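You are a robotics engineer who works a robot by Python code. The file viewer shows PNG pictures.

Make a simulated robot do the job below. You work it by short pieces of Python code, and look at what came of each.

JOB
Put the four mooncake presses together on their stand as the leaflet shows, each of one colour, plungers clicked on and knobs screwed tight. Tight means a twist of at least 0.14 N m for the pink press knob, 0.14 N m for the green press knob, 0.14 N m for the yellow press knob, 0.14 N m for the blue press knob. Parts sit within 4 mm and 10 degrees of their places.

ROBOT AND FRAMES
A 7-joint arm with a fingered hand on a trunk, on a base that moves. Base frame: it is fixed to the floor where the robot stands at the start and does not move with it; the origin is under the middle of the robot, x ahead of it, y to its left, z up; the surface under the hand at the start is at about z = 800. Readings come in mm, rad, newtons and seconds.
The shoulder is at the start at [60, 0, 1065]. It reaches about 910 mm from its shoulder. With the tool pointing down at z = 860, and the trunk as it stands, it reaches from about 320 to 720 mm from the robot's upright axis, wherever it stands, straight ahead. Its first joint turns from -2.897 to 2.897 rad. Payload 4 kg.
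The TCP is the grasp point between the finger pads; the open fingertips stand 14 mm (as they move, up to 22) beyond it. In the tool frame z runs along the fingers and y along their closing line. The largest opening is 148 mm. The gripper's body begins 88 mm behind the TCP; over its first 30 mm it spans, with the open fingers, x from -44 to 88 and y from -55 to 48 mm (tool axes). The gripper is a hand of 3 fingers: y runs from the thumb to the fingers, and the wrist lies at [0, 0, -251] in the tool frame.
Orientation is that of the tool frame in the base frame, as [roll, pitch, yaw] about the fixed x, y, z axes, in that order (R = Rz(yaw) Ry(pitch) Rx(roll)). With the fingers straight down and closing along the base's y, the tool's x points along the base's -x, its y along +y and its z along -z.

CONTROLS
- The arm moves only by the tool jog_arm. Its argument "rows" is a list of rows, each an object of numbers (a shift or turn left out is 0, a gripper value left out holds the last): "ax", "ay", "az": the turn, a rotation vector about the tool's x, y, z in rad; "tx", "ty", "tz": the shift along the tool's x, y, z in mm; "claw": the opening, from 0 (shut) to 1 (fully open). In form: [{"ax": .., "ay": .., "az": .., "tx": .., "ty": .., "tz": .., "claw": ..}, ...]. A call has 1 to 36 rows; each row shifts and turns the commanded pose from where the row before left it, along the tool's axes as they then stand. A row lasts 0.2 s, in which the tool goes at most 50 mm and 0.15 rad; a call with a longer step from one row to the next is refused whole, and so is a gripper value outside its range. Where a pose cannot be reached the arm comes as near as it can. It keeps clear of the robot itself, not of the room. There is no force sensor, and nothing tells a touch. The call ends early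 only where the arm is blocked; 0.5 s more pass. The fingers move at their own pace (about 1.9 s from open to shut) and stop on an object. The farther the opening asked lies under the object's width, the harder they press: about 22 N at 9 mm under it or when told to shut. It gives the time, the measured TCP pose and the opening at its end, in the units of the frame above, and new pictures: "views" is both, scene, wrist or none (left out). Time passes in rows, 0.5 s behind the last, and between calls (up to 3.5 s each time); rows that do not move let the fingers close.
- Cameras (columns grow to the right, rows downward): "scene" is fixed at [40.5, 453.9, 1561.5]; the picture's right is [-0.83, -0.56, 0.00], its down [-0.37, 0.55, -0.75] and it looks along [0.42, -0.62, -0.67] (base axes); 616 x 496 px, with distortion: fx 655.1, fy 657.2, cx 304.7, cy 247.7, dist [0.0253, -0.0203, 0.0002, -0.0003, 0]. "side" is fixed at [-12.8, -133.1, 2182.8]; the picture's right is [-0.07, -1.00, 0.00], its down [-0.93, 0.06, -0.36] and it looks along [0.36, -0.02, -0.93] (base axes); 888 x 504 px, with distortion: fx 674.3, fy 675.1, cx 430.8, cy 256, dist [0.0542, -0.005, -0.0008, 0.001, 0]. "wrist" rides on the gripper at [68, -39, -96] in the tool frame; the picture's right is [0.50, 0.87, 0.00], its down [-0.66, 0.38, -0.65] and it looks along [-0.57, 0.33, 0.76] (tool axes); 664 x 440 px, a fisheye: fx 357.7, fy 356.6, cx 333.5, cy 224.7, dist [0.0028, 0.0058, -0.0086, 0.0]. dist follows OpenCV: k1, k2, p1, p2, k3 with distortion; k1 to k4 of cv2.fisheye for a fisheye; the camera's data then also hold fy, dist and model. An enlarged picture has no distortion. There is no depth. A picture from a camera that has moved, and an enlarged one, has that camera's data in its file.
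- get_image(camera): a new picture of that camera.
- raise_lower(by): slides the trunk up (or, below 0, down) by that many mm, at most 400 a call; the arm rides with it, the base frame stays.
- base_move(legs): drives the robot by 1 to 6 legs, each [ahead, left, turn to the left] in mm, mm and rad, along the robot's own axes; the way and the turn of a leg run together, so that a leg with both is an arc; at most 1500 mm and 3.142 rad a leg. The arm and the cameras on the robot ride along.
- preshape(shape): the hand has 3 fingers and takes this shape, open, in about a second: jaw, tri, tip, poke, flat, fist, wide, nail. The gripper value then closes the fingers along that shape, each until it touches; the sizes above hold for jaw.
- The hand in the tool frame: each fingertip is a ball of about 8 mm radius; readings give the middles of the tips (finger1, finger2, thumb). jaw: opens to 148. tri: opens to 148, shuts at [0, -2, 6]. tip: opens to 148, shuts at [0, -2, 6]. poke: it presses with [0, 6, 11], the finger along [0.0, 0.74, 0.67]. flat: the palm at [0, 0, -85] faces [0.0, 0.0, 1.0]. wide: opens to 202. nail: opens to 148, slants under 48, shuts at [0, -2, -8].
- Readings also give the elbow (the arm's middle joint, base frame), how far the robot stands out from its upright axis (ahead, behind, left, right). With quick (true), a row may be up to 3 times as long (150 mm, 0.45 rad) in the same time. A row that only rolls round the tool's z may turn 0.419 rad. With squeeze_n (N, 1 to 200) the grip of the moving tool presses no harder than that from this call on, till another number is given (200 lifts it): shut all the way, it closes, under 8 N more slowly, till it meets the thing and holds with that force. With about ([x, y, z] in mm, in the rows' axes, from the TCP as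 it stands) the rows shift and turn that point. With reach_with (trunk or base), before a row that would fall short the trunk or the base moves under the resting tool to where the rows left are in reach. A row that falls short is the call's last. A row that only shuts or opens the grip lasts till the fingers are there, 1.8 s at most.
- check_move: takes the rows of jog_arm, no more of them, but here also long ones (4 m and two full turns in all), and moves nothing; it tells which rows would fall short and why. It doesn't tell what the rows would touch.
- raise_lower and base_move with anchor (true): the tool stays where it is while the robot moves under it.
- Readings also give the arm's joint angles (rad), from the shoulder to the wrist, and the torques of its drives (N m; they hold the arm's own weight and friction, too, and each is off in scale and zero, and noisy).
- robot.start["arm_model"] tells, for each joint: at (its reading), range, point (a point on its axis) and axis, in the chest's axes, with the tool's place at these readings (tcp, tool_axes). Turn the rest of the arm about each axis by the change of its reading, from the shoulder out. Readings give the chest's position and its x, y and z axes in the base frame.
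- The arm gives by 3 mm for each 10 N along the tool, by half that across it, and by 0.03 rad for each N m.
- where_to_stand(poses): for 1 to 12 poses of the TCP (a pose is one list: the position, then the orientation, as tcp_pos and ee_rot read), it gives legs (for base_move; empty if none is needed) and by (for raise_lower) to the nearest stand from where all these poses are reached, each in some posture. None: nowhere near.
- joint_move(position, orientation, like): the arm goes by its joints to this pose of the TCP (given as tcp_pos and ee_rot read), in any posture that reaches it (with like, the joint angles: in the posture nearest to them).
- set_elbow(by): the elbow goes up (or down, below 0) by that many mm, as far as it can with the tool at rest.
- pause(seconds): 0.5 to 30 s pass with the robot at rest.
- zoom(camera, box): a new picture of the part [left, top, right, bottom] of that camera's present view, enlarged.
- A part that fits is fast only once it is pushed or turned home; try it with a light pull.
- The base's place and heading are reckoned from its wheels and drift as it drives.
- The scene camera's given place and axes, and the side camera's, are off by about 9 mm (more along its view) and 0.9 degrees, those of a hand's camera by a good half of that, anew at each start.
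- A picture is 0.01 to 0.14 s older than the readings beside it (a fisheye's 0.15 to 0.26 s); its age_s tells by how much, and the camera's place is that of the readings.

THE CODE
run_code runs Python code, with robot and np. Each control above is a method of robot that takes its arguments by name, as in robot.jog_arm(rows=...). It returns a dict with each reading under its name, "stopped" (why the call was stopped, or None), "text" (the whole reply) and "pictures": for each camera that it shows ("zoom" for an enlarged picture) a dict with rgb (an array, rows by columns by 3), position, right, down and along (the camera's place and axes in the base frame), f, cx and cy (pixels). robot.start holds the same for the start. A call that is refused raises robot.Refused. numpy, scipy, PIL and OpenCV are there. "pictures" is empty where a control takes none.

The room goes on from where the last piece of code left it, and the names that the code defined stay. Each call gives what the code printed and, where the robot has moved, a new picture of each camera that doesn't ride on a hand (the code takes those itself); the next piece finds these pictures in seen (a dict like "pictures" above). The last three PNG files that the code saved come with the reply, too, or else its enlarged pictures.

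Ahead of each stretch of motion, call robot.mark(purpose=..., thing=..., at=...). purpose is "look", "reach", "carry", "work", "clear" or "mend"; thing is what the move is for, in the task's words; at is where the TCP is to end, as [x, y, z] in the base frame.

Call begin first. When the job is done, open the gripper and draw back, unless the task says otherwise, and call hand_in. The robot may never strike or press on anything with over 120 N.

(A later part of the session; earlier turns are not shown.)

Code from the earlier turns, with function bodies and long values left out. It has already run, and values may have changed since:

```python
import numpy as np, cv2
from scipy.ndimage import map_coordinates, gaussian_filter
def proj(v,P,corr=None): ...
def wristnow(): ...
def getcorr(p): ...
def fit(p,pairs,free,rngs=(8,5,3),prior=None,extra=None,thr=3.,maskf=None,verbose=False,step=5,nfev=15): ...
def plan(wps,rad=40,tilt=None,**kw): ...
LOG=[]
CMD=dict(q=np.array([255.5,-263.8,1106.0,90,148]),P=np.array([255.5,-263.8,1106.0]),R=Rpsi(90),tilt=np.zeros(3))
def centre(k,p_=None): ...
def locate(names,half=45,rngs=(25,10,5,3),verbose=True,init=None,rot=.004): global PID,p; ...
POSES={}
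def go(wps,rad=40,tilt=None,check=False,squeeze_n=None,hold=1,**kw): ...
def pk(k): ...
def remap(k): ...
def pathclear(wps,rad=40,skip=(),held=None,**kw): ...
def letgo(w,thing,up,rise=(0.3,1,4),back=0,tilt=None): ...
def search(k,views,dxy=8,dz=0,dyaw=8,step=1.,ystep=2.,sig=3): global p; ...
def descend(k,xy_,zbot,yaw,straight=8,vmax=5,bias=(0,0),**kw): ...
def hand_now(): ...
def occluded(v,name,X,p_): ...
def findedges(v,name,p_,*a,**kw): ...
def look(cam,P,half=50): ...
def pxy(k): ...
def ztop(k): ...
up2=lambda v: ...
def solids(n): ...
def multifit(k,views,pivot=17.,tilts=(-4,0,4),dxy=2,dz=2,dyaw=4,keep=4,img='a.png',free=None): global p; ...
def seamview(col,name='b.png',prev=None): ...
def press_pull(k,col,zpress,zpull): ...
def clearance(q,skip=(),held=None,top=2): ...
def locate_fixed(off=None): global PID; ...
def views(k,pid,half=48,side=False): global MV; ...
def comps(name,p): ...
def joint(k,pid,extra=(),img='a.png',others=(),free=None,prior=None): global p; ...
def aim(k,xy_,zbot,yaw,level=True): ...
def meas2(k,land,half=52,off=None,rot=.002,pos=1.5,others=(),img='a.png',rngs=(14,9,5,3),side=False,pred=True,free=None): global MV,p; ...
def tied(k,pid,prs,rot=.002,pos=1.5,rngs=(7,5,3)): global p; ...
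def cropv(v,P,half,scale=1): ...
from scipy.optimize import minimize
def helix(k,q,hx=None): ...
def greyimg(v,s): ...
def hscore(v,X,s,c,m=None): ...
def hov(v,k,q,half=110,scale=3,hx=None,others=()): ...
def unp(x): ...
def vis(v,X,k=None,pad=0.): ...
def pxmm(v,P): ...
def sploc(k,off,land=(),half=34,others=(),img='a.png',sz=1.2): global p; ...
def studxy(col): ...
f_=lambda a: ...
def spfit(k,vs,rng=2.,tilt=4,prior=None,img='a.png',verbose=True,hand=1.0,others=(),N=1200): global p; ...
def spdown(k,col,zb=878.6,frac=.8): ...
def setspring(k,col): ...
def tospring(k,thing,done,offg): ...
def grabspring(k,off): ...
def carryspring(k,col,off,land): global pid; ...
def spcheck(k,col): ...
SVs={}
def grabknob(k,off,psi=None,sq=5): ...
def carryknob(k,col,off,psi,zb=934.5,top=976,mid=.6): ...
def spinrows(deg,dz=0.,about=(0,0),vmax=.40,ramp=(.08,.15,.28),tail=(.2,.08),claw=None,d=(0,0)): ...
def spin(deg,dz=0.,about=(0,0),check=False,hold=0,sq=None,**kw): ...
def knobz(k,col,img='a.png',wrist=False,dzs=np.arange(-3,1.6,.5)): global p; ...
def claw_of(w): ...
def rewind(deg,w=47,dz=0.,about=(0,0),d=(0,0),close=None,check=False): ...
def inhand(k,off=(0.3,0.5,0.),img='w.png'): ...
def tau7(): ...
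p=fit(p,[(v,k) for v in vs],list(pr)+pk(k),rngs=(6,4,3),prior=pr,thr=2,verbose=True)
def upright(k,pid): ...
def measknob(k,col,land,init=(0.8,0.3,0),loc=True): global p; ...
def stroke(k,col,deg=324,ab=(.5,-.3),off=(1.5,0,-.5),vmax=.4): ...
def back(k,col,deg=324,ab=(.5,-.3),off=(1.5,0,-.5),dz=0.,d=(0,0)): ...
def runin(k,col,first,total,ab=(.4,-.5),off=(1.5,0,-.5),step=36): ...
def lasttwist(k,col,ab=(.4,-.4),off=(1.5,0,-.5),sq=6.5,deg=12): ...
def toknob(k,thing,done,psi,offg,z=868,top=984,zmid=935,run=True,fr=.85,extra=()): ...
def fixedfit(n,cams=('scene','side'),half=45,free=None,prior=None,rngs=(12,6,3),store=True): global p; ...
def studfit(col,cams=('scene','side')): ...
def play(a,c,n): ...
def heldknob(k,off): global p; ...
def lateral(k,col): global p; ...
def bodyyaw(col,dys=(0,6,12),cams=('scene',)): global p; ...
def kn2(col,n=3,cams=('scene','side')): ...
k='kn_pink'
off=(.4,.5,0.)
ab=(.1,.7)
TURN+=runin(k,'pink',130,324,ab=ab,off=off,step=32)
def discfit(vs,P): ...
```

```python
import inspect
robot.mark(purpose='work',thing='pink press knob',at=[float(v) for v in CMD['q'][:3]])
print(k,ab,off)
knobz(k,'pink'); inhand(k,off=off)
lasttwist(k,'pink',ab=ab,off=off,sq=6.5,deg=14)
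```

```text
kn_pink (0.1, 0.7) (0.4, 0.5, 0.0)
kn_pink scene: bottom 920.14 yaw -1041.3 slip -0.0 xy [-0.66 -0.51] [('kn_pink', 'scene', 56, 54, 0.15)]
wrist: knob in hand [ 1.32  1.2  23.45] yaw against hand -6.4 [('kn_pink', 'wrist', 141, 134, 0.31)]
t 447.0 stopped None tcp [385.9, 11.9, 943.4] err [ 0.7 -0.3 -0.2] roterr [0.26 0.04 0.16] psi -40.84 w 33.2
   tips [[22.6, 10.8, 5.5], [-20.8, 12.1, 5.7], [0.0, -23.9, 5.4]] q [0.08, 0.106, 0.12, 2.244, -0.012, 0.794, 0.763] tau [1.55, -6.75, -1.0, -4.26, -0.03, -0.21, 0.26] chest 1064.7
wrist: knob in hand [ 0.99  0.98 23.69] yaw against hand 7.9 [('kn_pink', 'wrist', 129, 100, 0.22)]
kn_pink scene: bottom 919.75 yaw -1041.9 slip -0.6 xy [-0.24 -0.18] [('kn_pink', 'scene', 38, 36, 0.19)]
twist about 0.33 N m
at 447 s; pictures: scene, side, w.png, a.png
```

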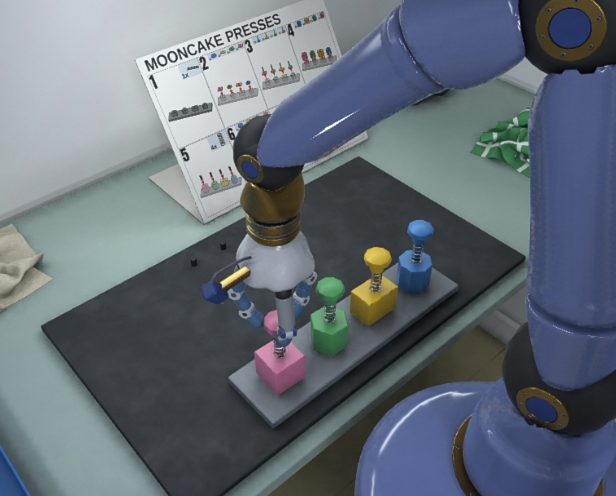

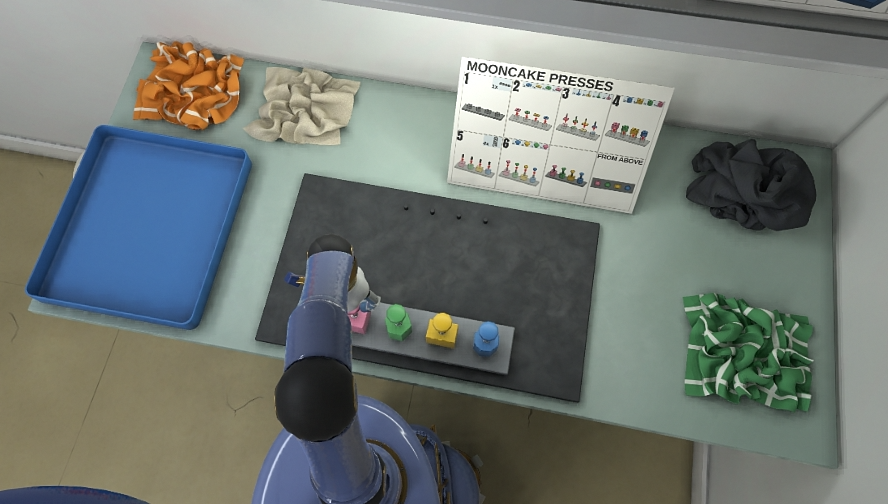

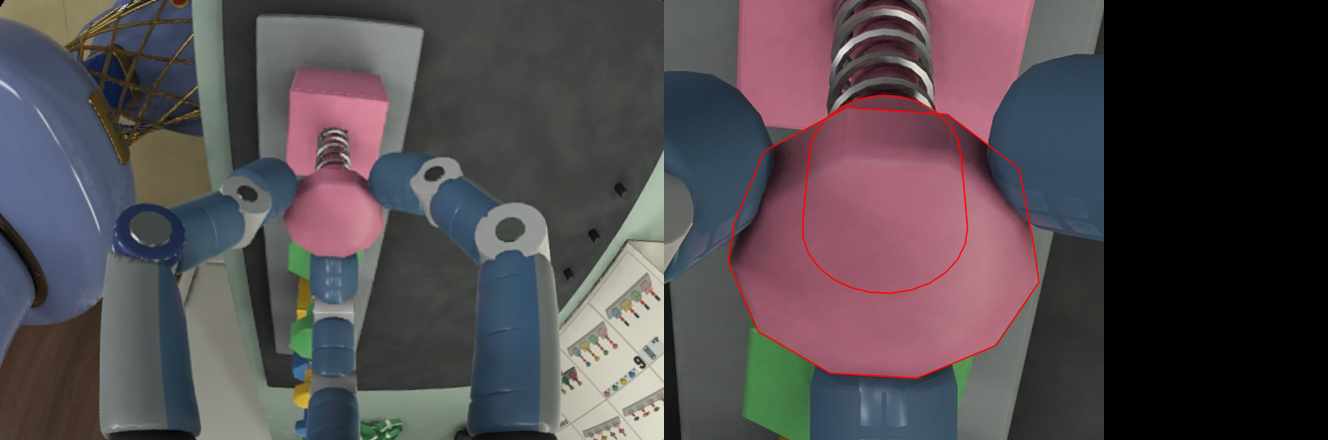

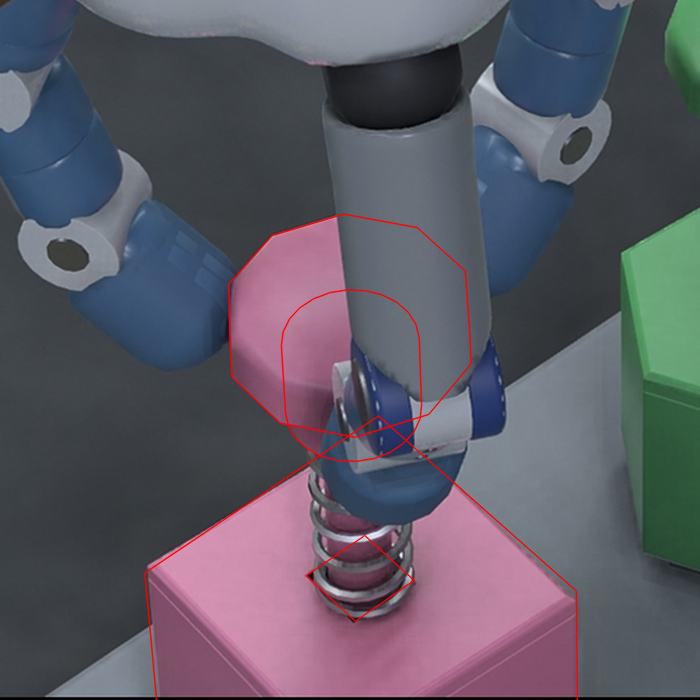

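```python
for c_,r_ in LOG[-95:]:
    try:
        print(round(r_['t'],1), np.round(r_['tcp_pos'],1), 'psi',round(c_['q'][3],1),'w',r_['grip_width'],'q7',r_['joint angles'][6],'tau7',r_['joint torques'][6])
    except Exception as e: print('?',e)
print({a:(round(float(b),2) if np.isscalar(b) else None) for a,b in p.items() if not a.startswith('_')})
```

```text
'dp87_5': 0.45, 'dp88_0': 0.0, 'dp88_1': 0.0, 'dp88_2': 0.0, 'dp88_3': 1.97, 'dp88_4': 2.64, 'dp88_5': 0.8, 'dp89_0': 0.0, 'dp89_1': 0.0, 'dp89_2': 0.0, 'dp89_3': 0.4, 'dp89_4': 2.63, 'dp89_5': 0.32, 'dp90_0': -0.0, 'dp90_1': -0.0, 'dp90_2': -0.0, 'dp90_3': -0.88, 'dp90_4': 2.4, 'dp90_5': 1.39, 'dp91_0': 0.0, 'dp91_1': 0.0, 'dp91_2': 0.0, 'dp91_3': -0.62, 'dp91_4': 2.31, 'dp91_5': 0.74, 'dp92_0': -0.0, 'dp92_1': 0.0, 'dp92_2': 0.0, 'dp92_3': 0.33, 'dp92_4': 2.43, 'dp92_5': -1.24, 'dp93_0': -0.0, 'dp93_1': -0.0, 'dp93_2': -0.0, 'dp93_3': 0.02, 'dp93_4': 2.92, 'dp93_5': -1.24, 'kn_green.dz': 105.61, 'kn_green.rx': 0.0, 'kn_green.ry': 0.0, 'dp94_0': -0.0, 'dp94_1': 0.0, 'dp94_2': 0.0, 'dp94_3': 0.58, 'dp94_4': 2.34, 'dp94_5': -0.36, 'dp95_0': -0.0, 'dp95_1': 0.0, 'dp95_2': 0.0, 'dp95_3': 0.6, 'dp95_4': 2.1, 'dp95_5': -0.31, 'dp96_0': 0.0, 'dp96_1': -0.0, 'dp96_2': 0.01, 'dp96_3': 0.33, 'dp96_4': 0.66, 'dp96_5': -1.33, 'dp97_0': 0.0, 'dp97_1': -0.0, 'dp97_2': 0.01, 'dp97_3': 0.87, 'dp97_4': 0.74, 'dp97_5': -1.05, 'dp98_0': 0.0, 'dp98_1': -0.01, 'dp98_2': 0.01, 'dp98_3': 0.03, 'dp98_4': 2.01, 'dp98_5': -0.27, 'dp99_0': -0.0, 'dp99_1': 0.0, 'dp99_2': 0.0, 'dp99_3': 0.04, 'dp99_4': 2.21, 'dp99_5': 0.25, 'dp100_0': 0.0, 'dp100_1': -0.0, 'dp100_2': 0.01, 'dp100_3': -0.72, 'dp100_4': 1.21, 'dp100_5': -1.11, 'dp101_0': 0.0, 'dp101_1': 0.0, 'dp101_2': 0.0, 'dp101_3': 1.16, 'dp101_4': 1.69, 'dp101_5': -0.43, 'dp102_0': 0.0, 'dp102_1':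 0.0, 'dp102_2': -0.01, 'dp102_3': 0.59, 'dp102_4': 1.89, 'dp102_5': 0.05, 'dp103_0': 0.0, 'dp103_1': 0.0, 'dp103_2': 0.0, 'dp103_3': -0.46, 'dp103_4': 1.07, 'dp103_5': 0.17, 'dp104_0': 0.0, 'dp104_1': 0.0, 'dp104_2': 0.0, 'dp104_3': -0.46, 'dp104_4': 1.07, 'dp104_5': 0.17, 'dp105_0': 0.0, 'dp105_1': 0.0, 'dp105_2': 0.0, 'dp105_3': 0.84, 'dp105_4': 0.49, 'dp105_5': 0.17, 'dp106_0': 0.0, 'dp106_1': 0.0, 'dp106_2': 0.0, 'dp106_3': 0.59, 'dp106_4': 0.81, 'dp106_5': 0.03, 'dp107_0': 0.0, 'dp107_1': 0.0, 'dp107_2': 0.0, 'dp107_3': -0.44, 'dp107_4': -0.23, 'dp107_5': 1.13, 'dp108_0': 0.0, 'dp108_1': 0.0, 'dp108_2': 0.0, 'dp108_3': 0.22, 'dp108_4': 0.48, 'dp108_5': -0.79, 'dp109_0': 0.0, 'dp109_1': 0.0, 'dp109_2': 0.0, 'dp109_3': -0.18, 'dp109_4': 0.16, 'dp109_5': 0.29, 'dp110_0': 0.0, 'dp110_1': 0.0, 'dp110_2': 0.0, 'dp110_3': 0.29, 'dp110_4': 1.52, 'dp110_5': 0.26, 'dp111_0': 0.0, 'dp111_1': 0.0, 'dp111_2': 0.0, 'dp111_3': 0.73, 'dp111_4': 1.08, 'dp111_5': 0.48, 'dp112_0': 0.0, 'dp112_1': 0.0, 'dp112_2': -0.0, 'dp112_3': 1.0, 'dp112_4': 1.3, 'dp112_5': 0.45, 'kn_yellow.dz': 105.49, 'kn_yellow.rx': 0.0, 'kn_yellow.ry': 0.0, 'dp113_0': -0.0, 'dp113_1': 0.0, 'dp113_2': 0.0, 'dp113_3': -2.18, 'dp113_4': 5.22, 'dp113_5': 2.52, 'dp114_0': -0.0, 'dp114_1': 0.0, 'dp114_2': -0.0, 'dp114_3': 0.17, 'dp114_4': 1.74, 'dp114_5': -1.43, 'dp115_0': -0.0, 'dp115_1': -0.0, 'dp115_2': 0.0, 'dp115_3': 0.75, 'dp115_4': 2.03, 'dp115_5': -0.76, 'dp116_0': -0.0, 'dp116_1': -0.0, 'dp116_2': 0.0, 'dp116_3': 2.38, 'dp116_4': 1.49, 'dp116_5': -0.65, 'dp117_0': 0.0, 'dp117_1': 0.0, 'dp117_2': 0.0, 'dp117_3': 2.76, 'dp117_4': 0.73, 'dp117_5': -0.75, 'dp118_0': 0.0, 'dp118_1': 0.0, 'dp118_2': 0.0, 'dp118_3': -1.05, 'dp118_4': 0.78, 'dp118_5': 0.23, 'dp119_0': 0.0, 'dp119_1': 0.0, 'dp119_2': 0.0, 'dp119_3':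 1.33, 'dp119_4': 2.19, 'dp119_5': 0.28, 'dp120_0': 0.0, 'dp120_1': 0.0, 'dp120_2': 0.0, 'dp120_3': -0.66, 'dp120_4': 0.62, 'dp120_5': -1.28, 'dp121_0': 0.0, 'dp121_1': 0.0, 'dp121_2': 0.0, 'dp121_3': -0.32, 'dp121_4': 1.43, 'dp121_5': -0.26, 'dp122_0': 0.0, 'dp122_1': 0.0, 'dp122_2': 0.0, 'dp122_3': 0.87, 'dp122_4': 0.98, 'dp122_5': 0.39, 'dp123_0': 0.0, 'dp123_1': 0.0, 'dp123_2': 0.0, 'dp123_3': 1.43, 'dp123_4': 0.4, 'dp123_5': 0.65, 'dp124_0': 0.0, 'dp124_1': 0.0, 'dp124_2': 0.0, 'dp124_3': 0.42, 'dp124_4': 0.09, 'dp124_5': -0.14, 'dp125_0': 0.0, 'dp125_1': 0.0, 'dp125_2': 0.0, 'dp125_3': 0.96, 'dp125_4': 1.66, 'dp125_5': 0.3, 'dp126_0': 0.0, 'dp126_1': 0.0, 'dp126_2': 0.0, 'dp126_3': 0.82, 'dp126_4': 0.03, 'dp126_5': 0.76, 'dp127_0': 0.0, 'dp127_1': 0.0, 'dp127_2': 0.0, 'dp127_3': 1.34, 'dp127_4': 0.28, 'dp127_5': 0.12, 'dp128_0': 0.0, 'dp128_1': 0.0, 'dp128_2': 0.0, 'dp128_3': 0.41, 'dp128_4': 0.48, 'dp128_5': -0.94, 'dp129_0': 0.0, 'dp129_1': 0.0, 'dp129_2': 0.0, 'dp129_3': -0.22, 'dp129_4': 0.51, 'dp129_5': -0.31, 'dp130_0': 0.01, 'dp130_1': 0.01, 'dp130_2': -0.0, 'dp130_3': 4.77, 'dp130_4': -0.09, 'dp130_5': -1.02, 'dp131_0': 0.0, 'dp131_1': 0.0, 'dp131_2': 0.0, 'dp131_3': -0.01, 'dp131_4': 0.09, 'dp131_5': -0.88, 'dp132_0': 0.0, 'dp132_1': 0.0, 'dp132_2': 0.0, 'dp132_3': 0.24, 'dp132_4': 1.49, 'dp132_5': -0.4, 'dp133_0': 0.0, 'dp133_1': 0.0, 'dp133_2': 0.0, 'dp133_3': 1.12, 'dp133_4': -0.97, 'dp133_5': 0.67, 'dp134_0': 0.0, 'dp134_1': 0.0, 'dp134_2': 0.0, 'dp134_3': 1.43, 'dp134_4': 1.14, 'dp134_5': -1.41, 'dp135_0': 0.0, 'dp135_1': 0.0, 'dp135_2': 0.0, 'dp135_3': 0.34, 'dp135_4': 0.64, 'dp135_5': -0.99, 'dp136_0': 0.0, 'dp136_1': 0.0, 'dp136_2': 0.0, 'dp136_3': 1.94, 'dp136_4': 0.32, 'dp136_5': 0.26, 'kn_blue.dz': 105.91, 'kn_blue.rx': 0.0, 'kn_blue.ry': 0.0, 'dp137_0':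 0.0, 'dp137_1': 0.0, 'dp137_2': 0.0, 'dp137_3': 2.06, 'dp137_4': -0.29, 'dp137_5': 0.17, 'dp138_0': -0.01, 'dp138_1': -0.0, 'dp138_2': -0.0, 'dp138_3': -0.57, 'dp138_4': 1.81, 'dp138_5': 0.36, 'dp139_0': 0.0, 'dp139_1': 0.0, 'dp139_2': 0.0, 'dp139_3': 2.63, 'dp139_4': 3.15, 'dp139_5': 2.36, 'dp140_0': 0.0, 'dp140_1': 0.0, 'dp140_2': 0.0, 'dp140_3': 1.61, 'dp140_4': 1.15, 'dp140_5': 0.17, 'dp141_0': 0.0, 'dp141_1': 0.0, 'dp141_2': 0.0, 'dp141_3': 0.69, 'dp141_4': -0.11, 'dp141_5': -0.0, 'dp142_0': 0.0, 'dp142_1': 0.0, 'dp142_2': 0.0, 'dp142_3': 1.48, 'dp142_4': 0.66, 'dp142_5': 1.4, 'dp143_0': 0.0, 'dp143_1': 0.0, 'dp143_2': 0.0, 'dp143_3': 2.25, 'dp143_4': 0.31, 'dp143_5': 0.95, 'dp144_0': 0.0, 'dp144_1': 0.0, 'dp144_2': 0.0, 'dp144_3': 0.73, 'dp144_4': 0.54, 'dp144_5': 1.58, 'dp145_0': 0.0, 'dp145_1': 0.0, 'dp145_2': 0.0, 'dp145_3': 2.47, 'dp145_4': -0.1, 'dp145_5': 1.27, 'dp146_0': 0.0, 'dp146_1': 0.0, 'dp146_2': 0.0, 'dp146_3': 3.08, 'dp146_4': -0.0, 'dp146_5': 0.4, 'dp147_0': 0.0, 'dp147_1': 0.0, 'dp147_2': 0.0, 'dp147_3': 0.74, 'dp147_4': 0.57, 'dp147_5': 0.29, 'dp148_0': 0.0, 'dp148_1': 0.0, 'dp148_2': 0.0, 'dp148_3': 1.72, 'dp148_4': -0.75, 'dp148_5': 0.99, 'dp149_0': 0.0, 'dp149_1': 0.0, 'dp149_2': 0.0, 'dp149_3': 1.45, 'dp149_4': 0.91, 'dp149_5': 1.2, 'dp150_0': 0.0, 'dp150_1': 0.0, 'dp150_2': -0.0, 'dp150_3': 0.15, 'dp150_4': -0.48, 'dp150_5': 1.65, 'kn_pink.dz': 106.0, 'kn_pink.rx': 0.0, 'kn_pink.ry': 0.0, 'dp151_0': 0.0, 'dp151_1': 0.0, 'dp151_2': 0.0, 'dp151_3': -0.3, 'dp151_4': 0.57, 'dp151_5': 1.3, 'dp152_0': 0.01, 'dp152_1': -0.0, 'dp152_2': 0.0, 'dp152_3': -0.14, 'dp152_4': 0.05, 'dp152_5': -1.76, 'dp153_0': 0.0, 'dp153_1': 0.0, 'dp153_2': 0.0, 'dp153_3': 0.11, 'dp153_4': 0.8, 'dp153_5': -1.11, 'dp154_0': 0.0, 'dp154_1': 0.0, 'dp154_2': 0.0, 'dp154_3':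 -0.05, 'dp154_4': 1.01, 'dp154_5': -0.88, 'dp155_0': 0.0, 'dp155_1': 0.0, 'dp155_2': 0.0, 'dp155_3': -0.59, 'dp155_4': 1.28, 'dp155_5': 0.24, 'dp156_0': 0.0, 'dp156_1': 0.0, 'dp156_2': 0.0, 'dp156_3': -0.31, 'dp156_4': -0.43, 'dp156_5': -0.23, 'dp157_0': 0.0, 'dp157_1': 0.0, 'dp157_2': 0.0, 'dp157_3': -0.25, 'dp157_4': 0.64, 'dp157_5': 0.55, 'dp158_0': 0.0, 'dp158_1': 0.0, 'dp158_2': 0.0, 'dp158_3': -0.99, 'dp158_4': 1.09, 'dp158_5': 1.39, 'dp159_0': 0.0, 'dp159_1': 0.0, 'dp159_2': 0.0, 'dp159_3': -1.47, 'dp159_4': 0.67, 'dp159_5': -0.65, 'dp160_0': 0.0, 'dp160_1': 0.0, 'dp160_2': 0.0, 'dp160_3': -1.57, 'dp160_4': 1.73, 'dp160_5': 0.55, 'dp161_0': 0.0, 'dp161_1': 0.0, 'dp161_2': 0.0, 'dp161_3': 0.11, 'dp161_4': 0.37, 'dp161_5': 2.83, 'dp162_0': 0.0, 'dp162_1': 0.0, 'dp162_2': 0.0, 'dp162_3': -0.3, 'dp162_4': 1.13, 'dp162_5': 1.25, 'dp163_0': 0.0, 'dp163_1': 0.0, 'dp163_2': 0.0, 'dp163_3': -0.34, 'dp163_4': 1.4, 'dp163_5': 1.43, 'dp164_0': 0.0, 'dp164_1': 0.0, 'dp164_2': 0.0, 'dp164_3': -0.34, 'dp164_4': 1.4, 'dp164_5': 1.43, 'dp165_0': 0.0, 'dp165_1': 0.0, 'dp165_2': 0.0, 'dp165_3': -0.13, 'dp165_4': 0.08, 'dp165_5': -0.96}
at 447 s; pictures: none, as the robot has not moved
```

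```python
for c_,r_ in LOG[-92:]:
    print(round(r_['t'],1), np.round(r_['tcp_pos'],1), 'psi',round(c_['q'][3],1),'w',r_['grip_width'],'q7',r_['joint angles'][6],'tau7',r_['joint torques'][6])
print({a:round(float(b),2) for a,b in p.items() if not a.startswith(('_','dp')) and np.isscalar(b) and '.' not in a})
```

```text
194.4 [ 615.5 -217.1  846.3] psi 90.0 w 28.4 q7 -2.14 tau7 -0.09
195.8 [ 615.7 -217.2  846.3] psi 90.0 w 10.2 q7 -2.14 tau7 -0.07
199.5 [ 341.7 -163.8  966.5] psi 90.0 w 10.2 q7 -2.14 tau7 -0.01
202.6 [ 341.7 -162.1  910.4] psi 90.0 w 10.9 q7 -2.232 tau7 -0.12
205.3 [ 341.4 -163.4  936.3] psi 90.0 w 29.0 q7 -2.171 tau7 -0.04
208.0 [ 630.8 -159.2  874.4] psi 90.0 w 28.8 q7 -2.021 tau7 -0.1
209.0 [ 630.4 -159.9  846.5] psi 90.0 w 28.8 q7 -2.026 tau7 -0.11
210.4 [ 630.4 -159.9  846.7] psi 90.0 w 11.0 q7 -2.026 tau7 -0.08
213.7 [362.9 -76.  967.6] psi 90.0 w 12.1 q7 -1.836 tau7 -0.12
216.4 [365.3 -75.4 910.3] psi 90.0 w 12.1 q7 -1.874 tau7 -0.06
218.7 [366.  -75.2 937.9] psi 90.0 w 29.8 q7 -1.827 tau7 -0.13
221.3 [ 644.8 -101.6  875.7] psi 90.0 w 29.8 q7 -1.906 tau7 -0.11
222.4 [ 646.9 -101.4  847.9] psi 90.0 w 29.8 q7 -1.908 tau7 -0.12
223.9 [ 647.  -101.5  845.7] psi 90.0 w 12.3 q7 -1.908 tau7 -0.08
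227.2 [389.4  13.5 967.9] psi 90.0 w 12.8 q7 -1.56 tau7 -0.12
229.9 [388.4  10.8 911. ] psi 90.0 w 12.7 q7 -1.644 tau7 -0.05
232.4 [388.8  12.4 938.4] psi 90.0 w 30.3 q7 -1.597 tau7 -0.12
234.8 [580.  100.8 866.6] psi 113.7 w 49.8 q7 -1.932 tau7 -0.07
236.0 [581.7 101.  837.9] psi 113.7 w 49.8 q7 -1.936 tau7 -0.1
237.5 [581.8 100.9 838.1] psi 113.7 w 33.9 q7 -1.936 tau7 -0.06
240.7 [364.4 -72.7 960.9] psi 120.0 w 35.5 q7 -2.349 tau7 -0.02
242.0 [364.7 -73.8 950.1] psi 120.0 w 34.9 q7 -2.347 tau7 -0.12
243.3 [364.1 -74.8 947.1] psi 120.0 w 34.8 q7 -2.356 tau7 -0.13
246.0 [365.9 -75.8 945.2] psi 0.0 w 34.0 q7 -0.281 tau7 -0.08
248.9 [363.5 -74.7 944. ] psi -176.0 w 35.0 q7 2.758 tau7 -0.08
253.5 [364.  -74.5 944.2] psi 148.0 w 47.7 q7 -2.836 tau7 -0.13
254.6 [364.  -74.4 944.4] psi 148.0 w 33.9 q7 -2.833 tau7 -0.05
258.7 [363.6 -74.2 943.7] psi -176.0 w 34.0 q7 2.756 tau7 -0.01
264.4 [363.7 -73.3 942.7] psi 148.0 w 33.2 q7 -2.833 tau7 -0.05
268.6 [364.6 -72.8 941.8] psi -176.0 w 35.6 q7 2.786 tau7 -0.1
274.3 [365.  -73.5 941.5] psi 148.0 w 34.9 q7 -2.817 tau7 -0.11
277.5 [365.2 -73.5 941.2] psi -62.0 w 34.3 q7 0.796 tau7 -0.1
279.2 [365.  -73.9 941.3] psi -100.0 w 33.0 q7 1.457 tau7 -0.09
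280.9 [364.9 -73.4 941.2] psi -138.0 w 33.7 q7 2.112 tau7 0.14
282.2 [365.  -73.4 941.5] psi -150.0 w 33.1 q7 2.314 tau7 0.32
284.3 [364.1 -74.7 954.9] psi -150.0 w 48.6 q7 2.349 tau7 -0.01
288.7 [591.2   9.5 865.7] psi -13.2 w 50.1 q7 0.223 tau7 -0.07
289.8 [593.4  10.2 838.3] psi -13.2 w 50.1 q7 0.222 tau7 -0.05
291.2 [593.4  10.2 838.5] psi -13.2 w 33.9 q7 0.222 tau7 -0.07
296.4 [ 345.5 -162.   957. ] psi 122.0 w 36.7 q7 -2.623 tau7 -0.04
297.1 [ 341.9 -160.6  956.7] psi 122.0 w 36.3 q7 -2.625 tau7 -0.12
298.7 [ 340.6 -159.2  945.8] psi 122.0 w 35.5 q7 -2.618 tau7 -0.08
302.7 [ 340.4 -160.1  946. ] psi -190.0 w 34.6 q7 2.772 tau7 -0.05
308.3 [ 340.5 -160.9  945.3] psi 134.0 w 32.1 q7 -2.841 tau7 -0.04
312.3 [ 341.4 -161.8  945.2] psi -190.0 w 32.5 q7 2.765 tau7 -0.02
318.0 [ 341.4 -161.8  944.3] psi 134.0 w 36.3 q7 -2.827 tau7 -0.01
322.1 [ 339.4 -162.3  942.4] psi -190.0 w 36.2 q7 2.763 tau7 -0.07
327.9 [ 340.3 -161.8  943.6] psi 134.0 w 34.6 q7 -2.841 tau7 -0.07
331.1 [ 340.3 -161.5  942.1] psi -86.0 w 36.0 q7 0.948 tau7 0.12
332.3 [ 340.  -160.8  941. ] psi -98.0 w 36.2 q7 1.157 tau7 0.0
333.7 [ 340.4 -160.6  941.3] psi -118.0 w 35.7 q7 1.499 tau7 -0.01
334.9 [ 340.4 -161.1  941.5] psi -138.0 w 36.0 q7 1.845 tau7 -0.09
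336.2 [ 339.9 -160.4  941.5] psi -158.0 w 35.4 q7 2.199 tau7 0.03
337.6 [ 341.1 -161.6  943.2] psi -178.0 w 35.4 q7 2.534 tau7 0.0
341.8 [ 341.5 -161.2  942.1] psi 98.0 w 48.1 q7 -2.225 tau7 -0.03
343.3 [ 341.5 -161.1  942. ] psi 98.0 w 35.5 q7 -2.222 tau7 -0.07
344.7 [ 340.4 -161.5  942.3] psi 68.0 w 35.2 q7 -1.714 tau7 -0.02
346.0 [ 340.4 -161.7  942.2] psi 38.0 w 35.3 q7 -1.201 tau7 -0.08
347.5 [ 339.3 -162.3  943.1] psi 8.0 w 35.0 q7 -0.679 tau7 0.26
349.2 [ 340.7 -161.7  942.2] psi -6.0 w 35.0 q7 -0.443 tau7 0.29
351.4 [ 339.9 -161.7  957.5] psi -6.0 w 48.6 q7 -0.429 tau7 -0.06
354.2 [ 488.6 -358.7  866.2] psi 54.4 w 50.5 q7 -1.613 tau7 -0.02
355.2 [ 489.  -355.9  837.9] psi 54.4 w 50.5 q7 -1.607 tau7 -0.04
356.5 [ 488.9 -356.   838.2] psi 54.4 w 33.0 q7 -1.607 tau7 -0.08
359.8 [ 318.  -247.1  960.4] psi 108.0 w 34.2 q7 -2.599 tau7 -0.02
360.7 [ 316.3 -252.2  954.6] psi 108.0 w 34.5 q7 -2.602 tau7 -0.13
362.4 [ 318.9 -250.7  946.3] psi 108.0 w 34.9 q7 -2.594 tau7 -0.05
366.4 [ 319.2 -249.7  944.5] psi -204.0 w 34.2 q7 2.665 tau7 -0.06
372.1 [ 318.9 -249.3  944.6] psi 120.0 w 32.7 q7 -2.796 tau7 -0.02
376.2 [ 318.2 -251.4  945.2] psi -210.0 w 33.1 q7 2.768 tau7 -0.1
381.9 [ 318.2 -251.1  944.7] psi 120.0 w 31.7 q7 -2.8 tau7 -0.07
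385.9 [ 317.  -249.4  942.9] psi -210.0 w 30.8 q7 2.78 tau7 -0.04
391.6 [ 316.8 -249.2  943.1] psi 120.0 w 32.1 q7 -2.806 tau7 -0.05
394.5 [ 318.5 -249.1  942.3] psi -50.0 w 34.1 q7 0.084 tau7 0.13
395.8 [ 318.3 -248.9  942. ] psi -37.0 w 34.8 q7 -0.133 tau7 -0.12
397.1 [ 318.6 -248.7  942.2] psi -28.0 w 33.8 q7 -0.286 tau7 -0.13
399.5 [ 319.7 -247.6  957.1] psi -28.0 w 46.1 q7 -0.281 tau7 -0.07
402.4 [ 256.6 -321.6  866.1] psi 56.4 w 48.3 q7 -2.002 tau7 -0.01
403.5 [ 258.5 -322.8  836.6] psi 57.0 w 48.3 q7 -2.007 tau7 -0.03
404.7 [ 258.5 -322.6  836.8] psi 57.0 w 32.4 q7 -2.007 tau7 -0.1
408.8 [387.3  10.9 959.3] psi 125.0 w 33.3 q7 -2.091 tau7 -0.11
410.7 [385.8  11.9 944.7] psi 125.0 w 34.5 q7 -2.066 tau7 -0.04
414.3 [387.7  11.4 945.3] psi -157.0 w 33.3 q7 2.789 tau7 0.01
420.1 [387.8  11.5 945.3] psi 167.0 w 34.5 q7 -2.777 tau7 -0.06
424.1 [388.1  11.3 944.3] psi -157.0 w 33.6 q7 2.786 tau7 0.0
430.1 [389.8  10.3 944.3] psi 167.0 w 33.3 q7 -2.786 tau7 -0.05
434.3 [389.5  10.6 943.9] psi -157.0 w 33.0 q7 2.779 tau7 -0.1
440.0 [389.6  10.6 943.8] psi 167.0 w 33.0 q7 -2.806 tau7 -0.1
442.5 [386.1   9.6 942.5] psi 37.0 w 34.2 q7 -0.571 tau7 0.0
443.8 [385.5  11.4 942.6] psi 5.0 w 34.1 q7 -0.019 tau7 -0.05
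445.2 [385.4  11.8 943. ] psi -27.0 w 34.2 q7 0.522 tau7 0.16
447.0 [385.9  11.9 943.4] psi -41.0 w 33.2 q7 0.763 tau7 0.26
{'scene0': -0.01, 'scene1': -0.0, 'scene2': 0.0, 'scene3': -1.74, 'scene4': -8.83, 'scene5': 0.16, 'side0': 0.0, 'side1': -0.02, 'side2': -0.0, 'side3': 3.4, 'side4': -5.17, 'side5': -6.71, 'wrist0': -0.01, 'wrist1': 0.0, 'wrist2': -0.0, 'wrist3': 0.1, 'wrist4': -4.46, 'wrist5': -7.52, 'zmat': 813.75, 'h_pl': 8.09, 'h_plg': 7.43, 'h_body': 45.25, 'h_base': 12.93, 'h_post': 30.09, 'c_post': 2.03, 'h_key': 4.47, 'pitch': 90.22, 'r_rod': 5.16, 'r_stud': 3.9, 'h_rod': 52.04, 'h_stud': 64.22, 'r_kn': 17.99, 'z_kn1': 15.64, 'z_kn2': 23.6, 'c_kn': -0.1, 'r_neck': 10.48, 'r_sp': 8.25, 'h_sp': 39.3, 'a_pink': 20.56, 'g_pink': 20.67, 'b_pink': 24.4, 'p_pink': 20.5, 'k_pink': 6.62, 'hole_pink': 6.11, 'a_green': 20.49, 'g_green': 20.52, 'b_green': 24.41, 'p_green': 20.45, 'k_green': 6.57, 'hole_green': 6.13, 'a_yellow': 25.57, 'g_yellow': 25.7, 'b_yellow': 29.37, 'p_yellow': 25.39, 'k_yellow': 9.28, 'hole_yellow': 6.15, 'a_blue': 20.58, 'g_blue': 20.56, 'b_blue': 24.4, 'p_blue': 20.47, 'k_blue': 6.56, 'hole_blue': 6.1, 'a_yellowb': 15.56, 'g_yellowb': 15.46, 'b_yellowb': 19.53, 'p_yellowb': 15.54, 'k_yellowb': 3.83, 'th_R': 10.33, 'th_taper': 0.32, 'th_r0': -0.85, 'th_end': 5.77, 'th_l': 9.76, 'r_peg': 5.95, 'h_peg': 4.28, 'c_post2': 2.09, 'c_key': 1.56, 'c_key2': 1.62, 'c_kn2': 1.8, 'c_kn3': 1.84, 'c_plg': 1.14, 'c_stud': 1.21, 'h_white': 4.0}
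at 447 s; pictures: none, as the robot has not moved
```

```python
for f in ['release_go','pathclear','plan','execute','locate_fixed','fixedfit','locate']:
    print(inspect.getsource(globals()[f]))
for c_,r_ in LOG:
    if 240<r_['t']<285: print(round(r_['t'],1),np.round(c_['q'],1),np.round(r_['tcp_pos'],1))
t7=np.array([r_['joint torques'][6] for c_,r_ in LOG if r_['t']<278]); print(len(t7),t7.mean(),t7.std(),np.sort(t7)[-8:])
vs=kn2('green',1); bodyyaw('green',dys=(-3,0,3),cams=('scene','side'))
```

```text
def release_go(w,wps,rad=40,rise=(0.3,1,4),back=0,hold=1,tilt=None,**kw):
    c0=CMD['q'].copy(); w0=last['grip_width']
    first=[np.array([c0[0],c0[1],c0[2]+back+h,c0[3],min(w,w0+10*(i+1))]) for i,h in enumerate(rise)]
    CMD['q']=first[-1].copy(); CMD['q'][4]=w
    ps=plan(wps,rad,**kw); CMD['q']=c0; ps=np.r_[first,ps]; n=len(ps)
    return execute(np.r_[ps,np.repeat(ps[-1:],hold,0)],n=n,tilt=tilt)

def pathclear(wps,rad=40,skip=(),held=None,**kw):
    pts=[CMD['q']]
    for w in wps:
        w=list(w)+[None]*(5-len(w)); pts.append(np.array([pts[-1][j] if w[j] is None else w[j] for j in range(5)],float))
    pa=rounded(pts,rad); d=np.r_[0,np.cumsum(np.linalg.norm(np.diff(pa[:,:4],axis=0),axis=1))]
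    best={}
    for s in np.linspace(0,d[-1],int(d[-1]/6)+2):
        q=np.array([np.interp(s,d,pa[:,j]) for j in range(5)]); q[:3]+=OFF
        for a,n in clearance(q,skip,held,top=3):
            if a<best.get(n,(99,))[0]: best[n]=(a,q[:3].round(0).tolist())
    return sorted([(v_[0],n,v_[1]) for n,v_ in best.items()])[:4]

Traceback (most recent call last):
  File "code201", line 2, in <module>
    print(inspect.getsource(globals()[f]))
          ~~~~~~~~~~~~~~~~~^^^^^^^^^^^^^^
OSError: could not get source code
at 447 s; pictures: none, as the robot has not moved
```

```python
for c_,r_ in LOG:
    if 240<r_['t']<285: print(round(r_['t'],1),np.round(c_['q'],1),np.round(r_['tcp_pos'],1))
t7=np.array([r_['joint torques'][6] for c_,r_ in LOG if r_['t']<278]); print(len(t7),t7.mean(),t7.std(),np.sort(t7)[-8:])
vs=kn2('green',1); bodyyaw('green',dys=(-3,0,3),cams=('scene','side'))
```

```text
240.7 [364.8 -74.2 959.2 120.    0. ] [364.4 -72.7 960.9]
242.0 [364.6 -73.6 950.5 120.    0. ] [364.7 -73.8 950.1]
243.3 [364.6 -73.6 946.5 120.    0. ] [364.1 -74.8 947.1]
246.0 [364.9 -74.9 946.    0.    0. ] [365.9 -75.8 945.2]
248.9 [ 364.   -73.3  945.3 -176.     0. ] [363.5 -74.7 944. ]
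253.5 [364.5 -73.2 945.3 148.   47. ] [364.  -74.5 944.2]
254.6 [364.5 -73.2 945.3 148.    0. ] [364.  -74.4 944.4]
258.7 [ 364.2  -73.1  943.8 -176.     0. ] [363.6 -74.2 943.7]
264.4 [364.4 -73.2 943.8 148.    0. ] [363.7 -73.3 942.7]
268.6 [ 364.2  -73.1  942.7 -176.     0. ] [364.6 -72.8 941.8]
274.3 [364.4 -73.2 943.6 148.    0. ] [365.  -73.5 941.5]
277.5 [363.9 -73.7 942.8 -62.    0. ] [365.2 -73.5 941.2]
279.2 [ 363.8  -73.4  942.6 -100.     0. ] [365.  -73.9 941.3]
280.9 [ 363.9  -73.2  942.5 -138.     0. ] [364.9 -73.4 941.2]
282.2 [ 364.   -73.2  942.5 -150.     0. ] [365.  -73.4 941.5]
284.3 [ 364.   -73.2  956.  -150.    48. ] [364.1 -74.7 954.9]
126 -0.0815873015873016 0.03599851624836291 [-0.02 -0.02 -0.02 -0.01 -0.01 -0.01 -0.01 -0.01]
kn_green [363.85, -73.45, 105.65, 0.0, 0.0, -1242.34] bottom 919.4 [('scene', 91, 87, 0.25), ('side', 53, 50, 0.23)]
== kn_green [363.85 -73.45] bottom 919.4 yaw 17.7
body_green [363.76, -73.3, 18.78, 0.23, 0.15, 41.11] [('body_green', 'scene', 149, 117, 0.37), ('body_green', 'side', 74, 74, 0.29)]
at 447 s; pictures: b.png
```

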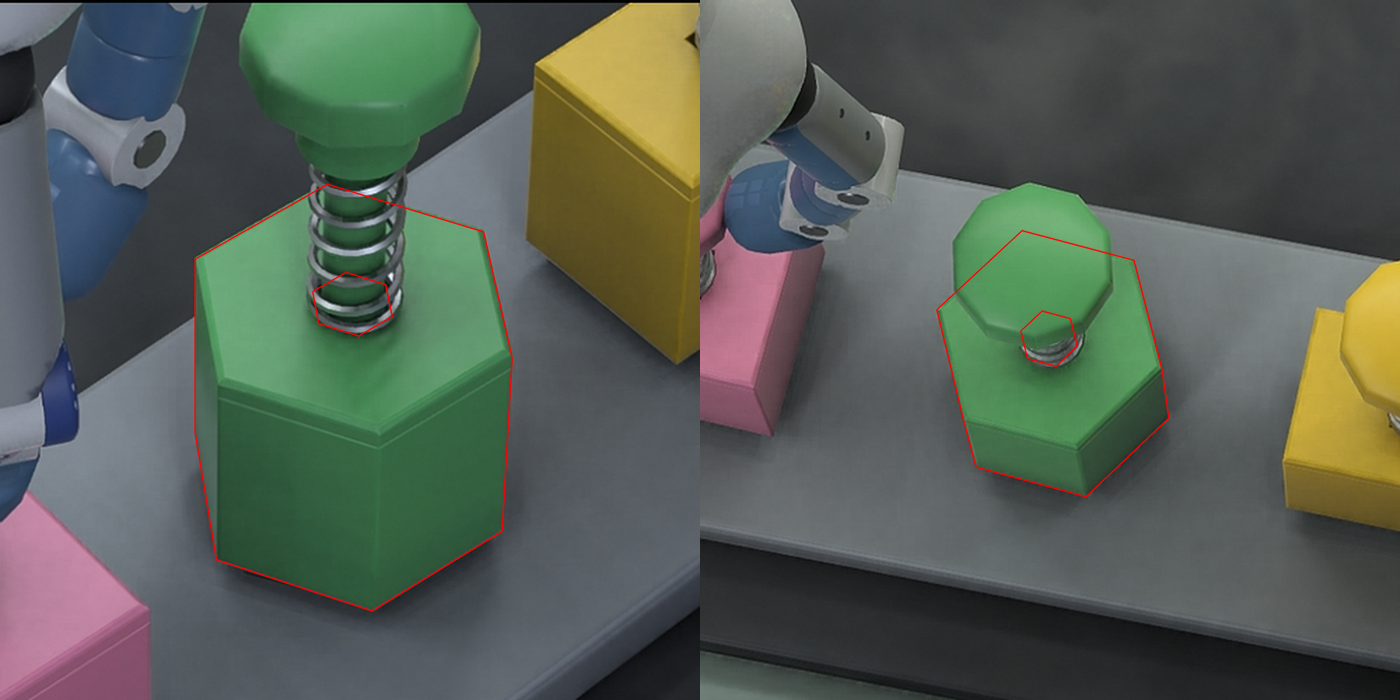

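```python
c0=CMD['q'].copy()
G=np.array([363.85,-73.45])
wp=[(c0[0],c0[1],980,None,48),(G[0]-.3,G[1]-.4,980,0,48),(G[0]-.3,G[1]-.4,943.0,0,48)]
CMD['q']=np.array([c0[0],c0[1],c0[2]+4,c0[3],48.])
try:
    for rad in (15,22,30):
        print(rad,pathclear(wp,rad), pathclear(wp,rad,skip=('kn_pink','kn_green')))
    ps=plan(wp,22); print(np.round(ps,1))
finally:
    CMD['q']=c0
```

```text
15 [(4.1, 'kn_green', [365.0, -74.0, 948.0]), (4.8, 'kn_pink', [387.0, 12.0, 947.0]), (19.5, 'plg_green', [365.0, -74.0, 942.0]), (20.5, 'plg_pink', [387.0, 12.0, 947.0])] [(19.5, 'plg_green', [365.0, -74.0, 942.0]), (20.5, 'plg_pink', [387.0, 12.0, 947.0]), (23.9, 'sp2', [365.0, -74.0, 942.0]), (26.4, 'sp1', [387.0, 12.0, 947.0])]
22 [(4.1, 'kn_green', [365.0, -74.0, 948.0]), (4.8, 'kn_pink', [387.0, 12.0, 947.0]), (19.5, 'plg_green', [365.0, -74.0, 942.0]), (20.5, 'plg_pink', [387.0, 12.0, 947.0])] [(19.5, 'plg_green', [365.0, -74.0, 942.0]), (20.5, 'plg_pink', [387.0, 12.0, 947.0]), (23.9, 'sp2', [365.0, -74.0, 942.0]), (26.4, 'sp1', [387.0, 12.0, 947.0])]
30 [(4.1, 'kn_green', [365.0, -74.0, 948.0]), (4.8, 'kn_pink', [387.0, 12.0, 947.0]), (19.5, 'plg_green', [365.0, -74.0, 942.0]), (20.5, 'plg_pink', [387.0, 12.0, 947.0])] [(19.5, 'plg_green', [365.0, -74.0, 942.0]), (20.5, 'plg_pink', [387.0, 12.0, 947.0]), (23.9, 'sp2', [365.0, -74.0, 942.0]), (26.4, 'sp1', [387.0, 12.0, 947.0])]
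[[385.2  12.2 957.4 -41.   48. ]
 [383.6   6.  975.3 -38.1  48. ]
 [380.1  -8.2 980.  -31.3  48. ]
 [375.9 -24.7 980.  -23.4  48. ]
 [371.8 -41.2 980.  -15.6  48. ]
 [367.6 -57.7 979.6  -7.7  48. ]
 [364.2 -71.1 970.9  -1.3  48. ]
 [363.6 -73.9 950.9   0.   48. ]
 [363.6 -73.9 943.    0.   48. ]]
at 447 s; pictures: none, as the robot has not moved
```

```python
letgo(48,'pink press knob',957)
tgt=(G[0]-.3,G[1]-.4,943.0)
robot.mark(purpose='mend',thing='green press knob',at=[float(v) for v in tgt])
c0=CMD['q'].copy()
go([(c0[0],c0[1],981,None,48),(tgt[0],tgt[1],981,0,48),(tgt[0],tgt[1],tgt[2],0,48)],20)
k='kn_green'
pid=locate(['kn_green','body_green'],init=np.array([.5,.5,0]))
vs=kn2('pink',1); bodyyaw('pink',dys=(-3,0,3),cams=('scene','side'))
from PIL import Image
Image.fromarray(wristnow()['rgb']).save('w.png')
```

```text
t 449.3 stopped None tcp [386.3, 12.3, 956.3] err [ 1.1  0.1 -0.7] roterr [ 0.27 -0.04 -0.36] psi -41.36 w 47.1
   tips [[27.7, 17.2, 6.7], [-27.5, 16.2, 5.8], [-0.2, -31.7, 6.3]] q [0.08, 0.077, 0.119, 2.231, -0.007, 0.834, 0.763] tau [0.89, -6.65, -0.12, -4.46, 0.04, -0.07, -0.13] chest 1064.7
t 451.5 stopped None tcp [365.7, -72.6, 941.3] err [ 2.1  1.3 -1.7] roterr [ 0.11  0.09 -0.5 ] psi -0.5 w 47.1
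   tips [[27.7, 17.2, 6.7], [-27.5, 16.2, 5.8], [-0.2, -31.7, 6.3]] q [0.229, 0.079, -0.01, 2.292, 0.003, 0.773, -0.232] tau [0.5, -7.09, 0.0, -3.84, -0.1, -0.15, -0.02] chest 1064.7
[('kn_green', 'wrist', 150, 135, 0.18), ('body_green', 'wrist', 218, 181, 0.44)]
pid 166 true [364.9  -73.38 941.56] true-read [-0.8  -0.78  0.26] true-cmd [ 1.35  0.47 -1.44] rot true-cmd [ 0.41  0.24 -0.79]
kn_pink [386.29, 14.05, 106.43, 0.0, 0.0, -1040.54] bottom 920.18 [('scene', 98, 97, 0.26), ('side', 10, 5, 0.98)]
== kn_pink [386.29  14.05] bottom 920.18 yaw 3.5
body_pink [386.31, 13.75, 18.5, -0.18, 0.83, 72.78] [('body_pink', 'scene', 179, 138, 0.31), ('body_pink', 'side', 13, 9, 0.59)]
at 452 s; pictures: scene, side, b.png, w.png
```

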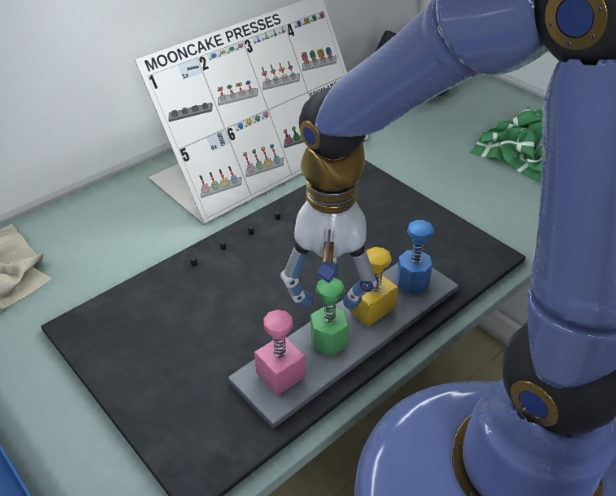

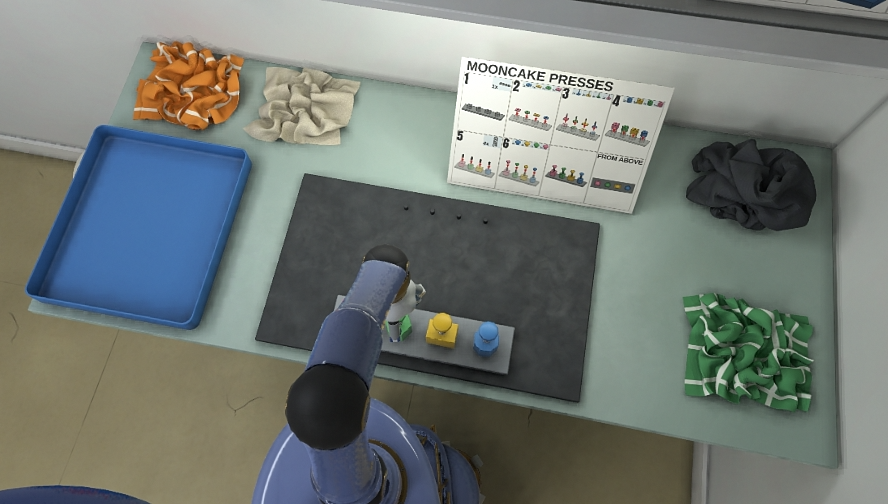

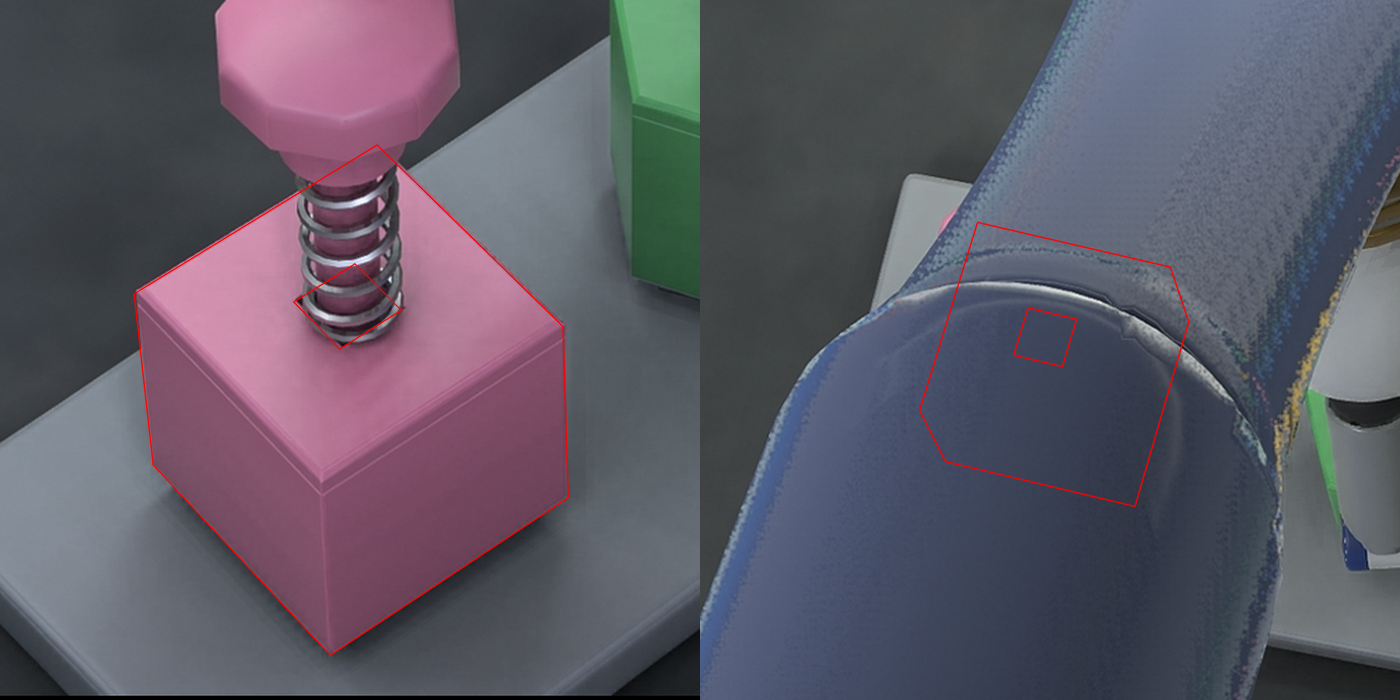

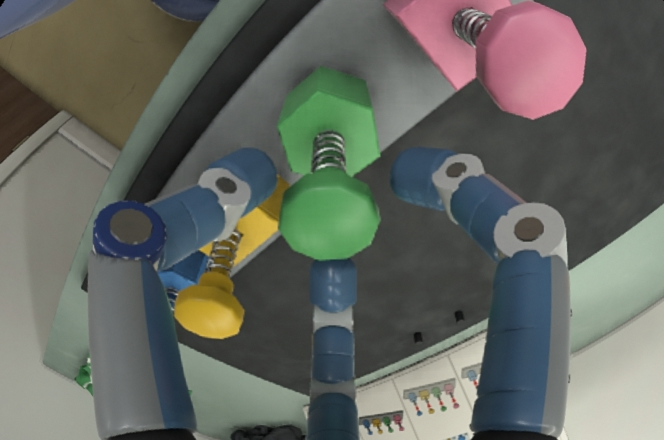

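```python
z=robot.zoom(camera='wrist',box=[170,215,270,345])['pictures']['zoom']
Image.fromarray(z['rgb']).rotate(180).save('y.png'); print(z['rgb'].shape)
```

```text
(664, 664, 3)
at 452 s; pictures: y.png
```

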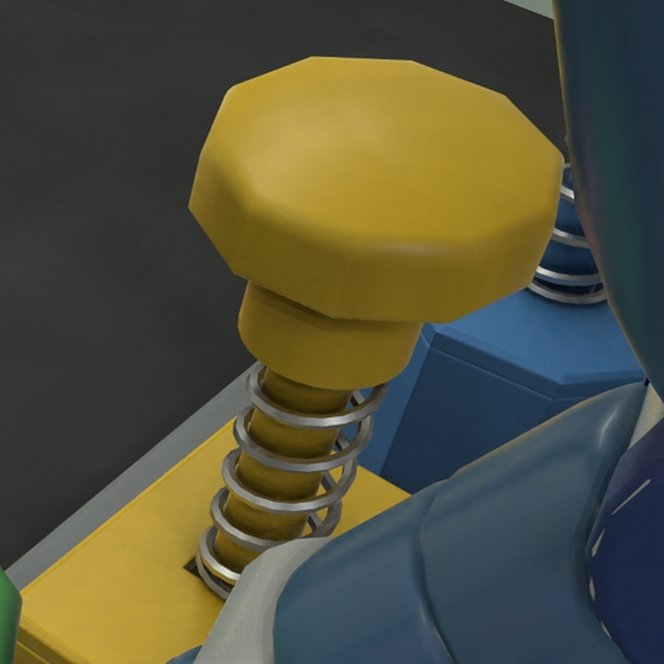

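```python
for n in ['sp1','sp2','sp3','sp4']+['body_'+c for c in ('pink','green','yellow','blue')]+['plg_'+c for c in ('pink','green','yellow','blue')]:
    print(n,[round(float(p[s]),2) for s in pk(n)], round(p['zmat']+p[n+'.dz'],2))
import os,glob
fs=sorted(glob.glob('/workdir/runs/start0/*'),key=os.path.getmtime); print(len(fs)); print([os.path.basename(f) for f in fs[-150:]])
print(os.getcwd(), os.listdir('.')[:80])
print([(pid,round(POSES[pid]['last']['t'],1),[kk for v,kk in POSES[pid]['prs']]) for pid in POSES if any(kk.startswith('sp') for v,kk in POSES[pid]['prs']) or 195<POSES[pid]['last']['t']<245])
```

```text
sp1 [386.75, 14.05, 64.35, 0.0, 0.0, -10.9] 878.1
sp2 [364.35, -73.72, 64.35, 0.0, 0.0, -14.03] 878.1
sp3 [341.72, -161.51, 64.35, 0.0, 0.0, -10.09] 878.1
sp4 [318.82, -248.4, 64.35, 0.0, 0.0, -6.37] 878.1
body_pink [386.31, 13.75, 18.6, 0.0, 0.0, 72.78] 832.35
body_green [363.76, -73.3, 18.6, 0.0, 0.0, 41.11] 832.35
body_yellow [341.34, -161.54, 18.6, 0.0, 0.0, 74.7] 832.35
body_blue [318.46, -247.86, 18.62, 0.0, 0.0, -10.9] 832.37
plg_pink [386.69, 13.76, 52.7, 0.0, 0.0, -13.97] 866.45
plg_green [364.35, -73.72, 52.7, 0.0, 0.0, 46.95] 866.45
plg_yellow [341.15, -161.15, 52.7, 0.0, 0.0, 75.35] 866.45
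plg_blue [318.71, -248.09, 52.7, 0.0, 0.0, 30.27] 866.45
13
['now.json', 'printed.txt', 'lib.py', 'lib2.py', 'lib3.py', 'lib4.py', 'c.png', 'close1.png', 'a.png', 'b.png', 'w.png', 'pics', 'y.png']
/workdir/runs/start0 ['now.json', '.link', 'lib3.py', '.new', 'a.png', 'lib4.py', '.mark', 'c.png', 'w.png', '.shown', 'lib.py', 'lib2.py', 'printed.txt', 'close1.png', 'pics', 'y.png', 'b.png']
[(81, 195.8, []), (82, 199.5, ['body_yellow', 'body_green']), (83, 202.6, []), (84, 208.0, []), (85, 210.4, []), (86, 213.7, ['body_green', 'body_pink']), (87, 216.4, []), (88, 221.3, []), (89, 223.9, []), (90, 227.2, ['body_pink', 'kn_green']), (91, 229.9, []), (92, 234.8, ['kn_green']), (93, 234.8, ['kn_green', 'kn_yellow']), (94, 237.5, ['kn_yellow']), (95, 237.5, ['kn_yellow']), (96, 240.7, ['body_green', 'body_pink']), (97, 240.7, ['body_green', 'body_pink']), (98, 242.0, ['body_green', 'body_pink']), (99, 243.3, ['body_green', 'body_pink'])]
at 452 s; pictures: none, as the robot has not moved
```

```python
ims=[]
for pid_ in (82,86,90,96):
    for v,kk in POSES[pid_]['prs']:
        if kk.startswith('body'): ims.append(Image.fromarray(v['rgb']).resize((500,500)))
S=Image.new('RGB',(2000,1000))
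for i,im in enumerate(ims[:8]): S.paste(im,((i%4)*500,(i//4)*500))
S.resize((1800,900)).save('c.png')
print(len(os.listdir('pics')), sorted(os.listdir('pics'))[:10])
```

```text
2810 ['000_scene.json', '000_scene.png', '000_side.json', '000_side.png', '000_wrist.json', '000_wrist.png', '001_scene.json', '001_scene.png', '001_side.json', '001_side.png']
at 452 s; pictures: c.png
```

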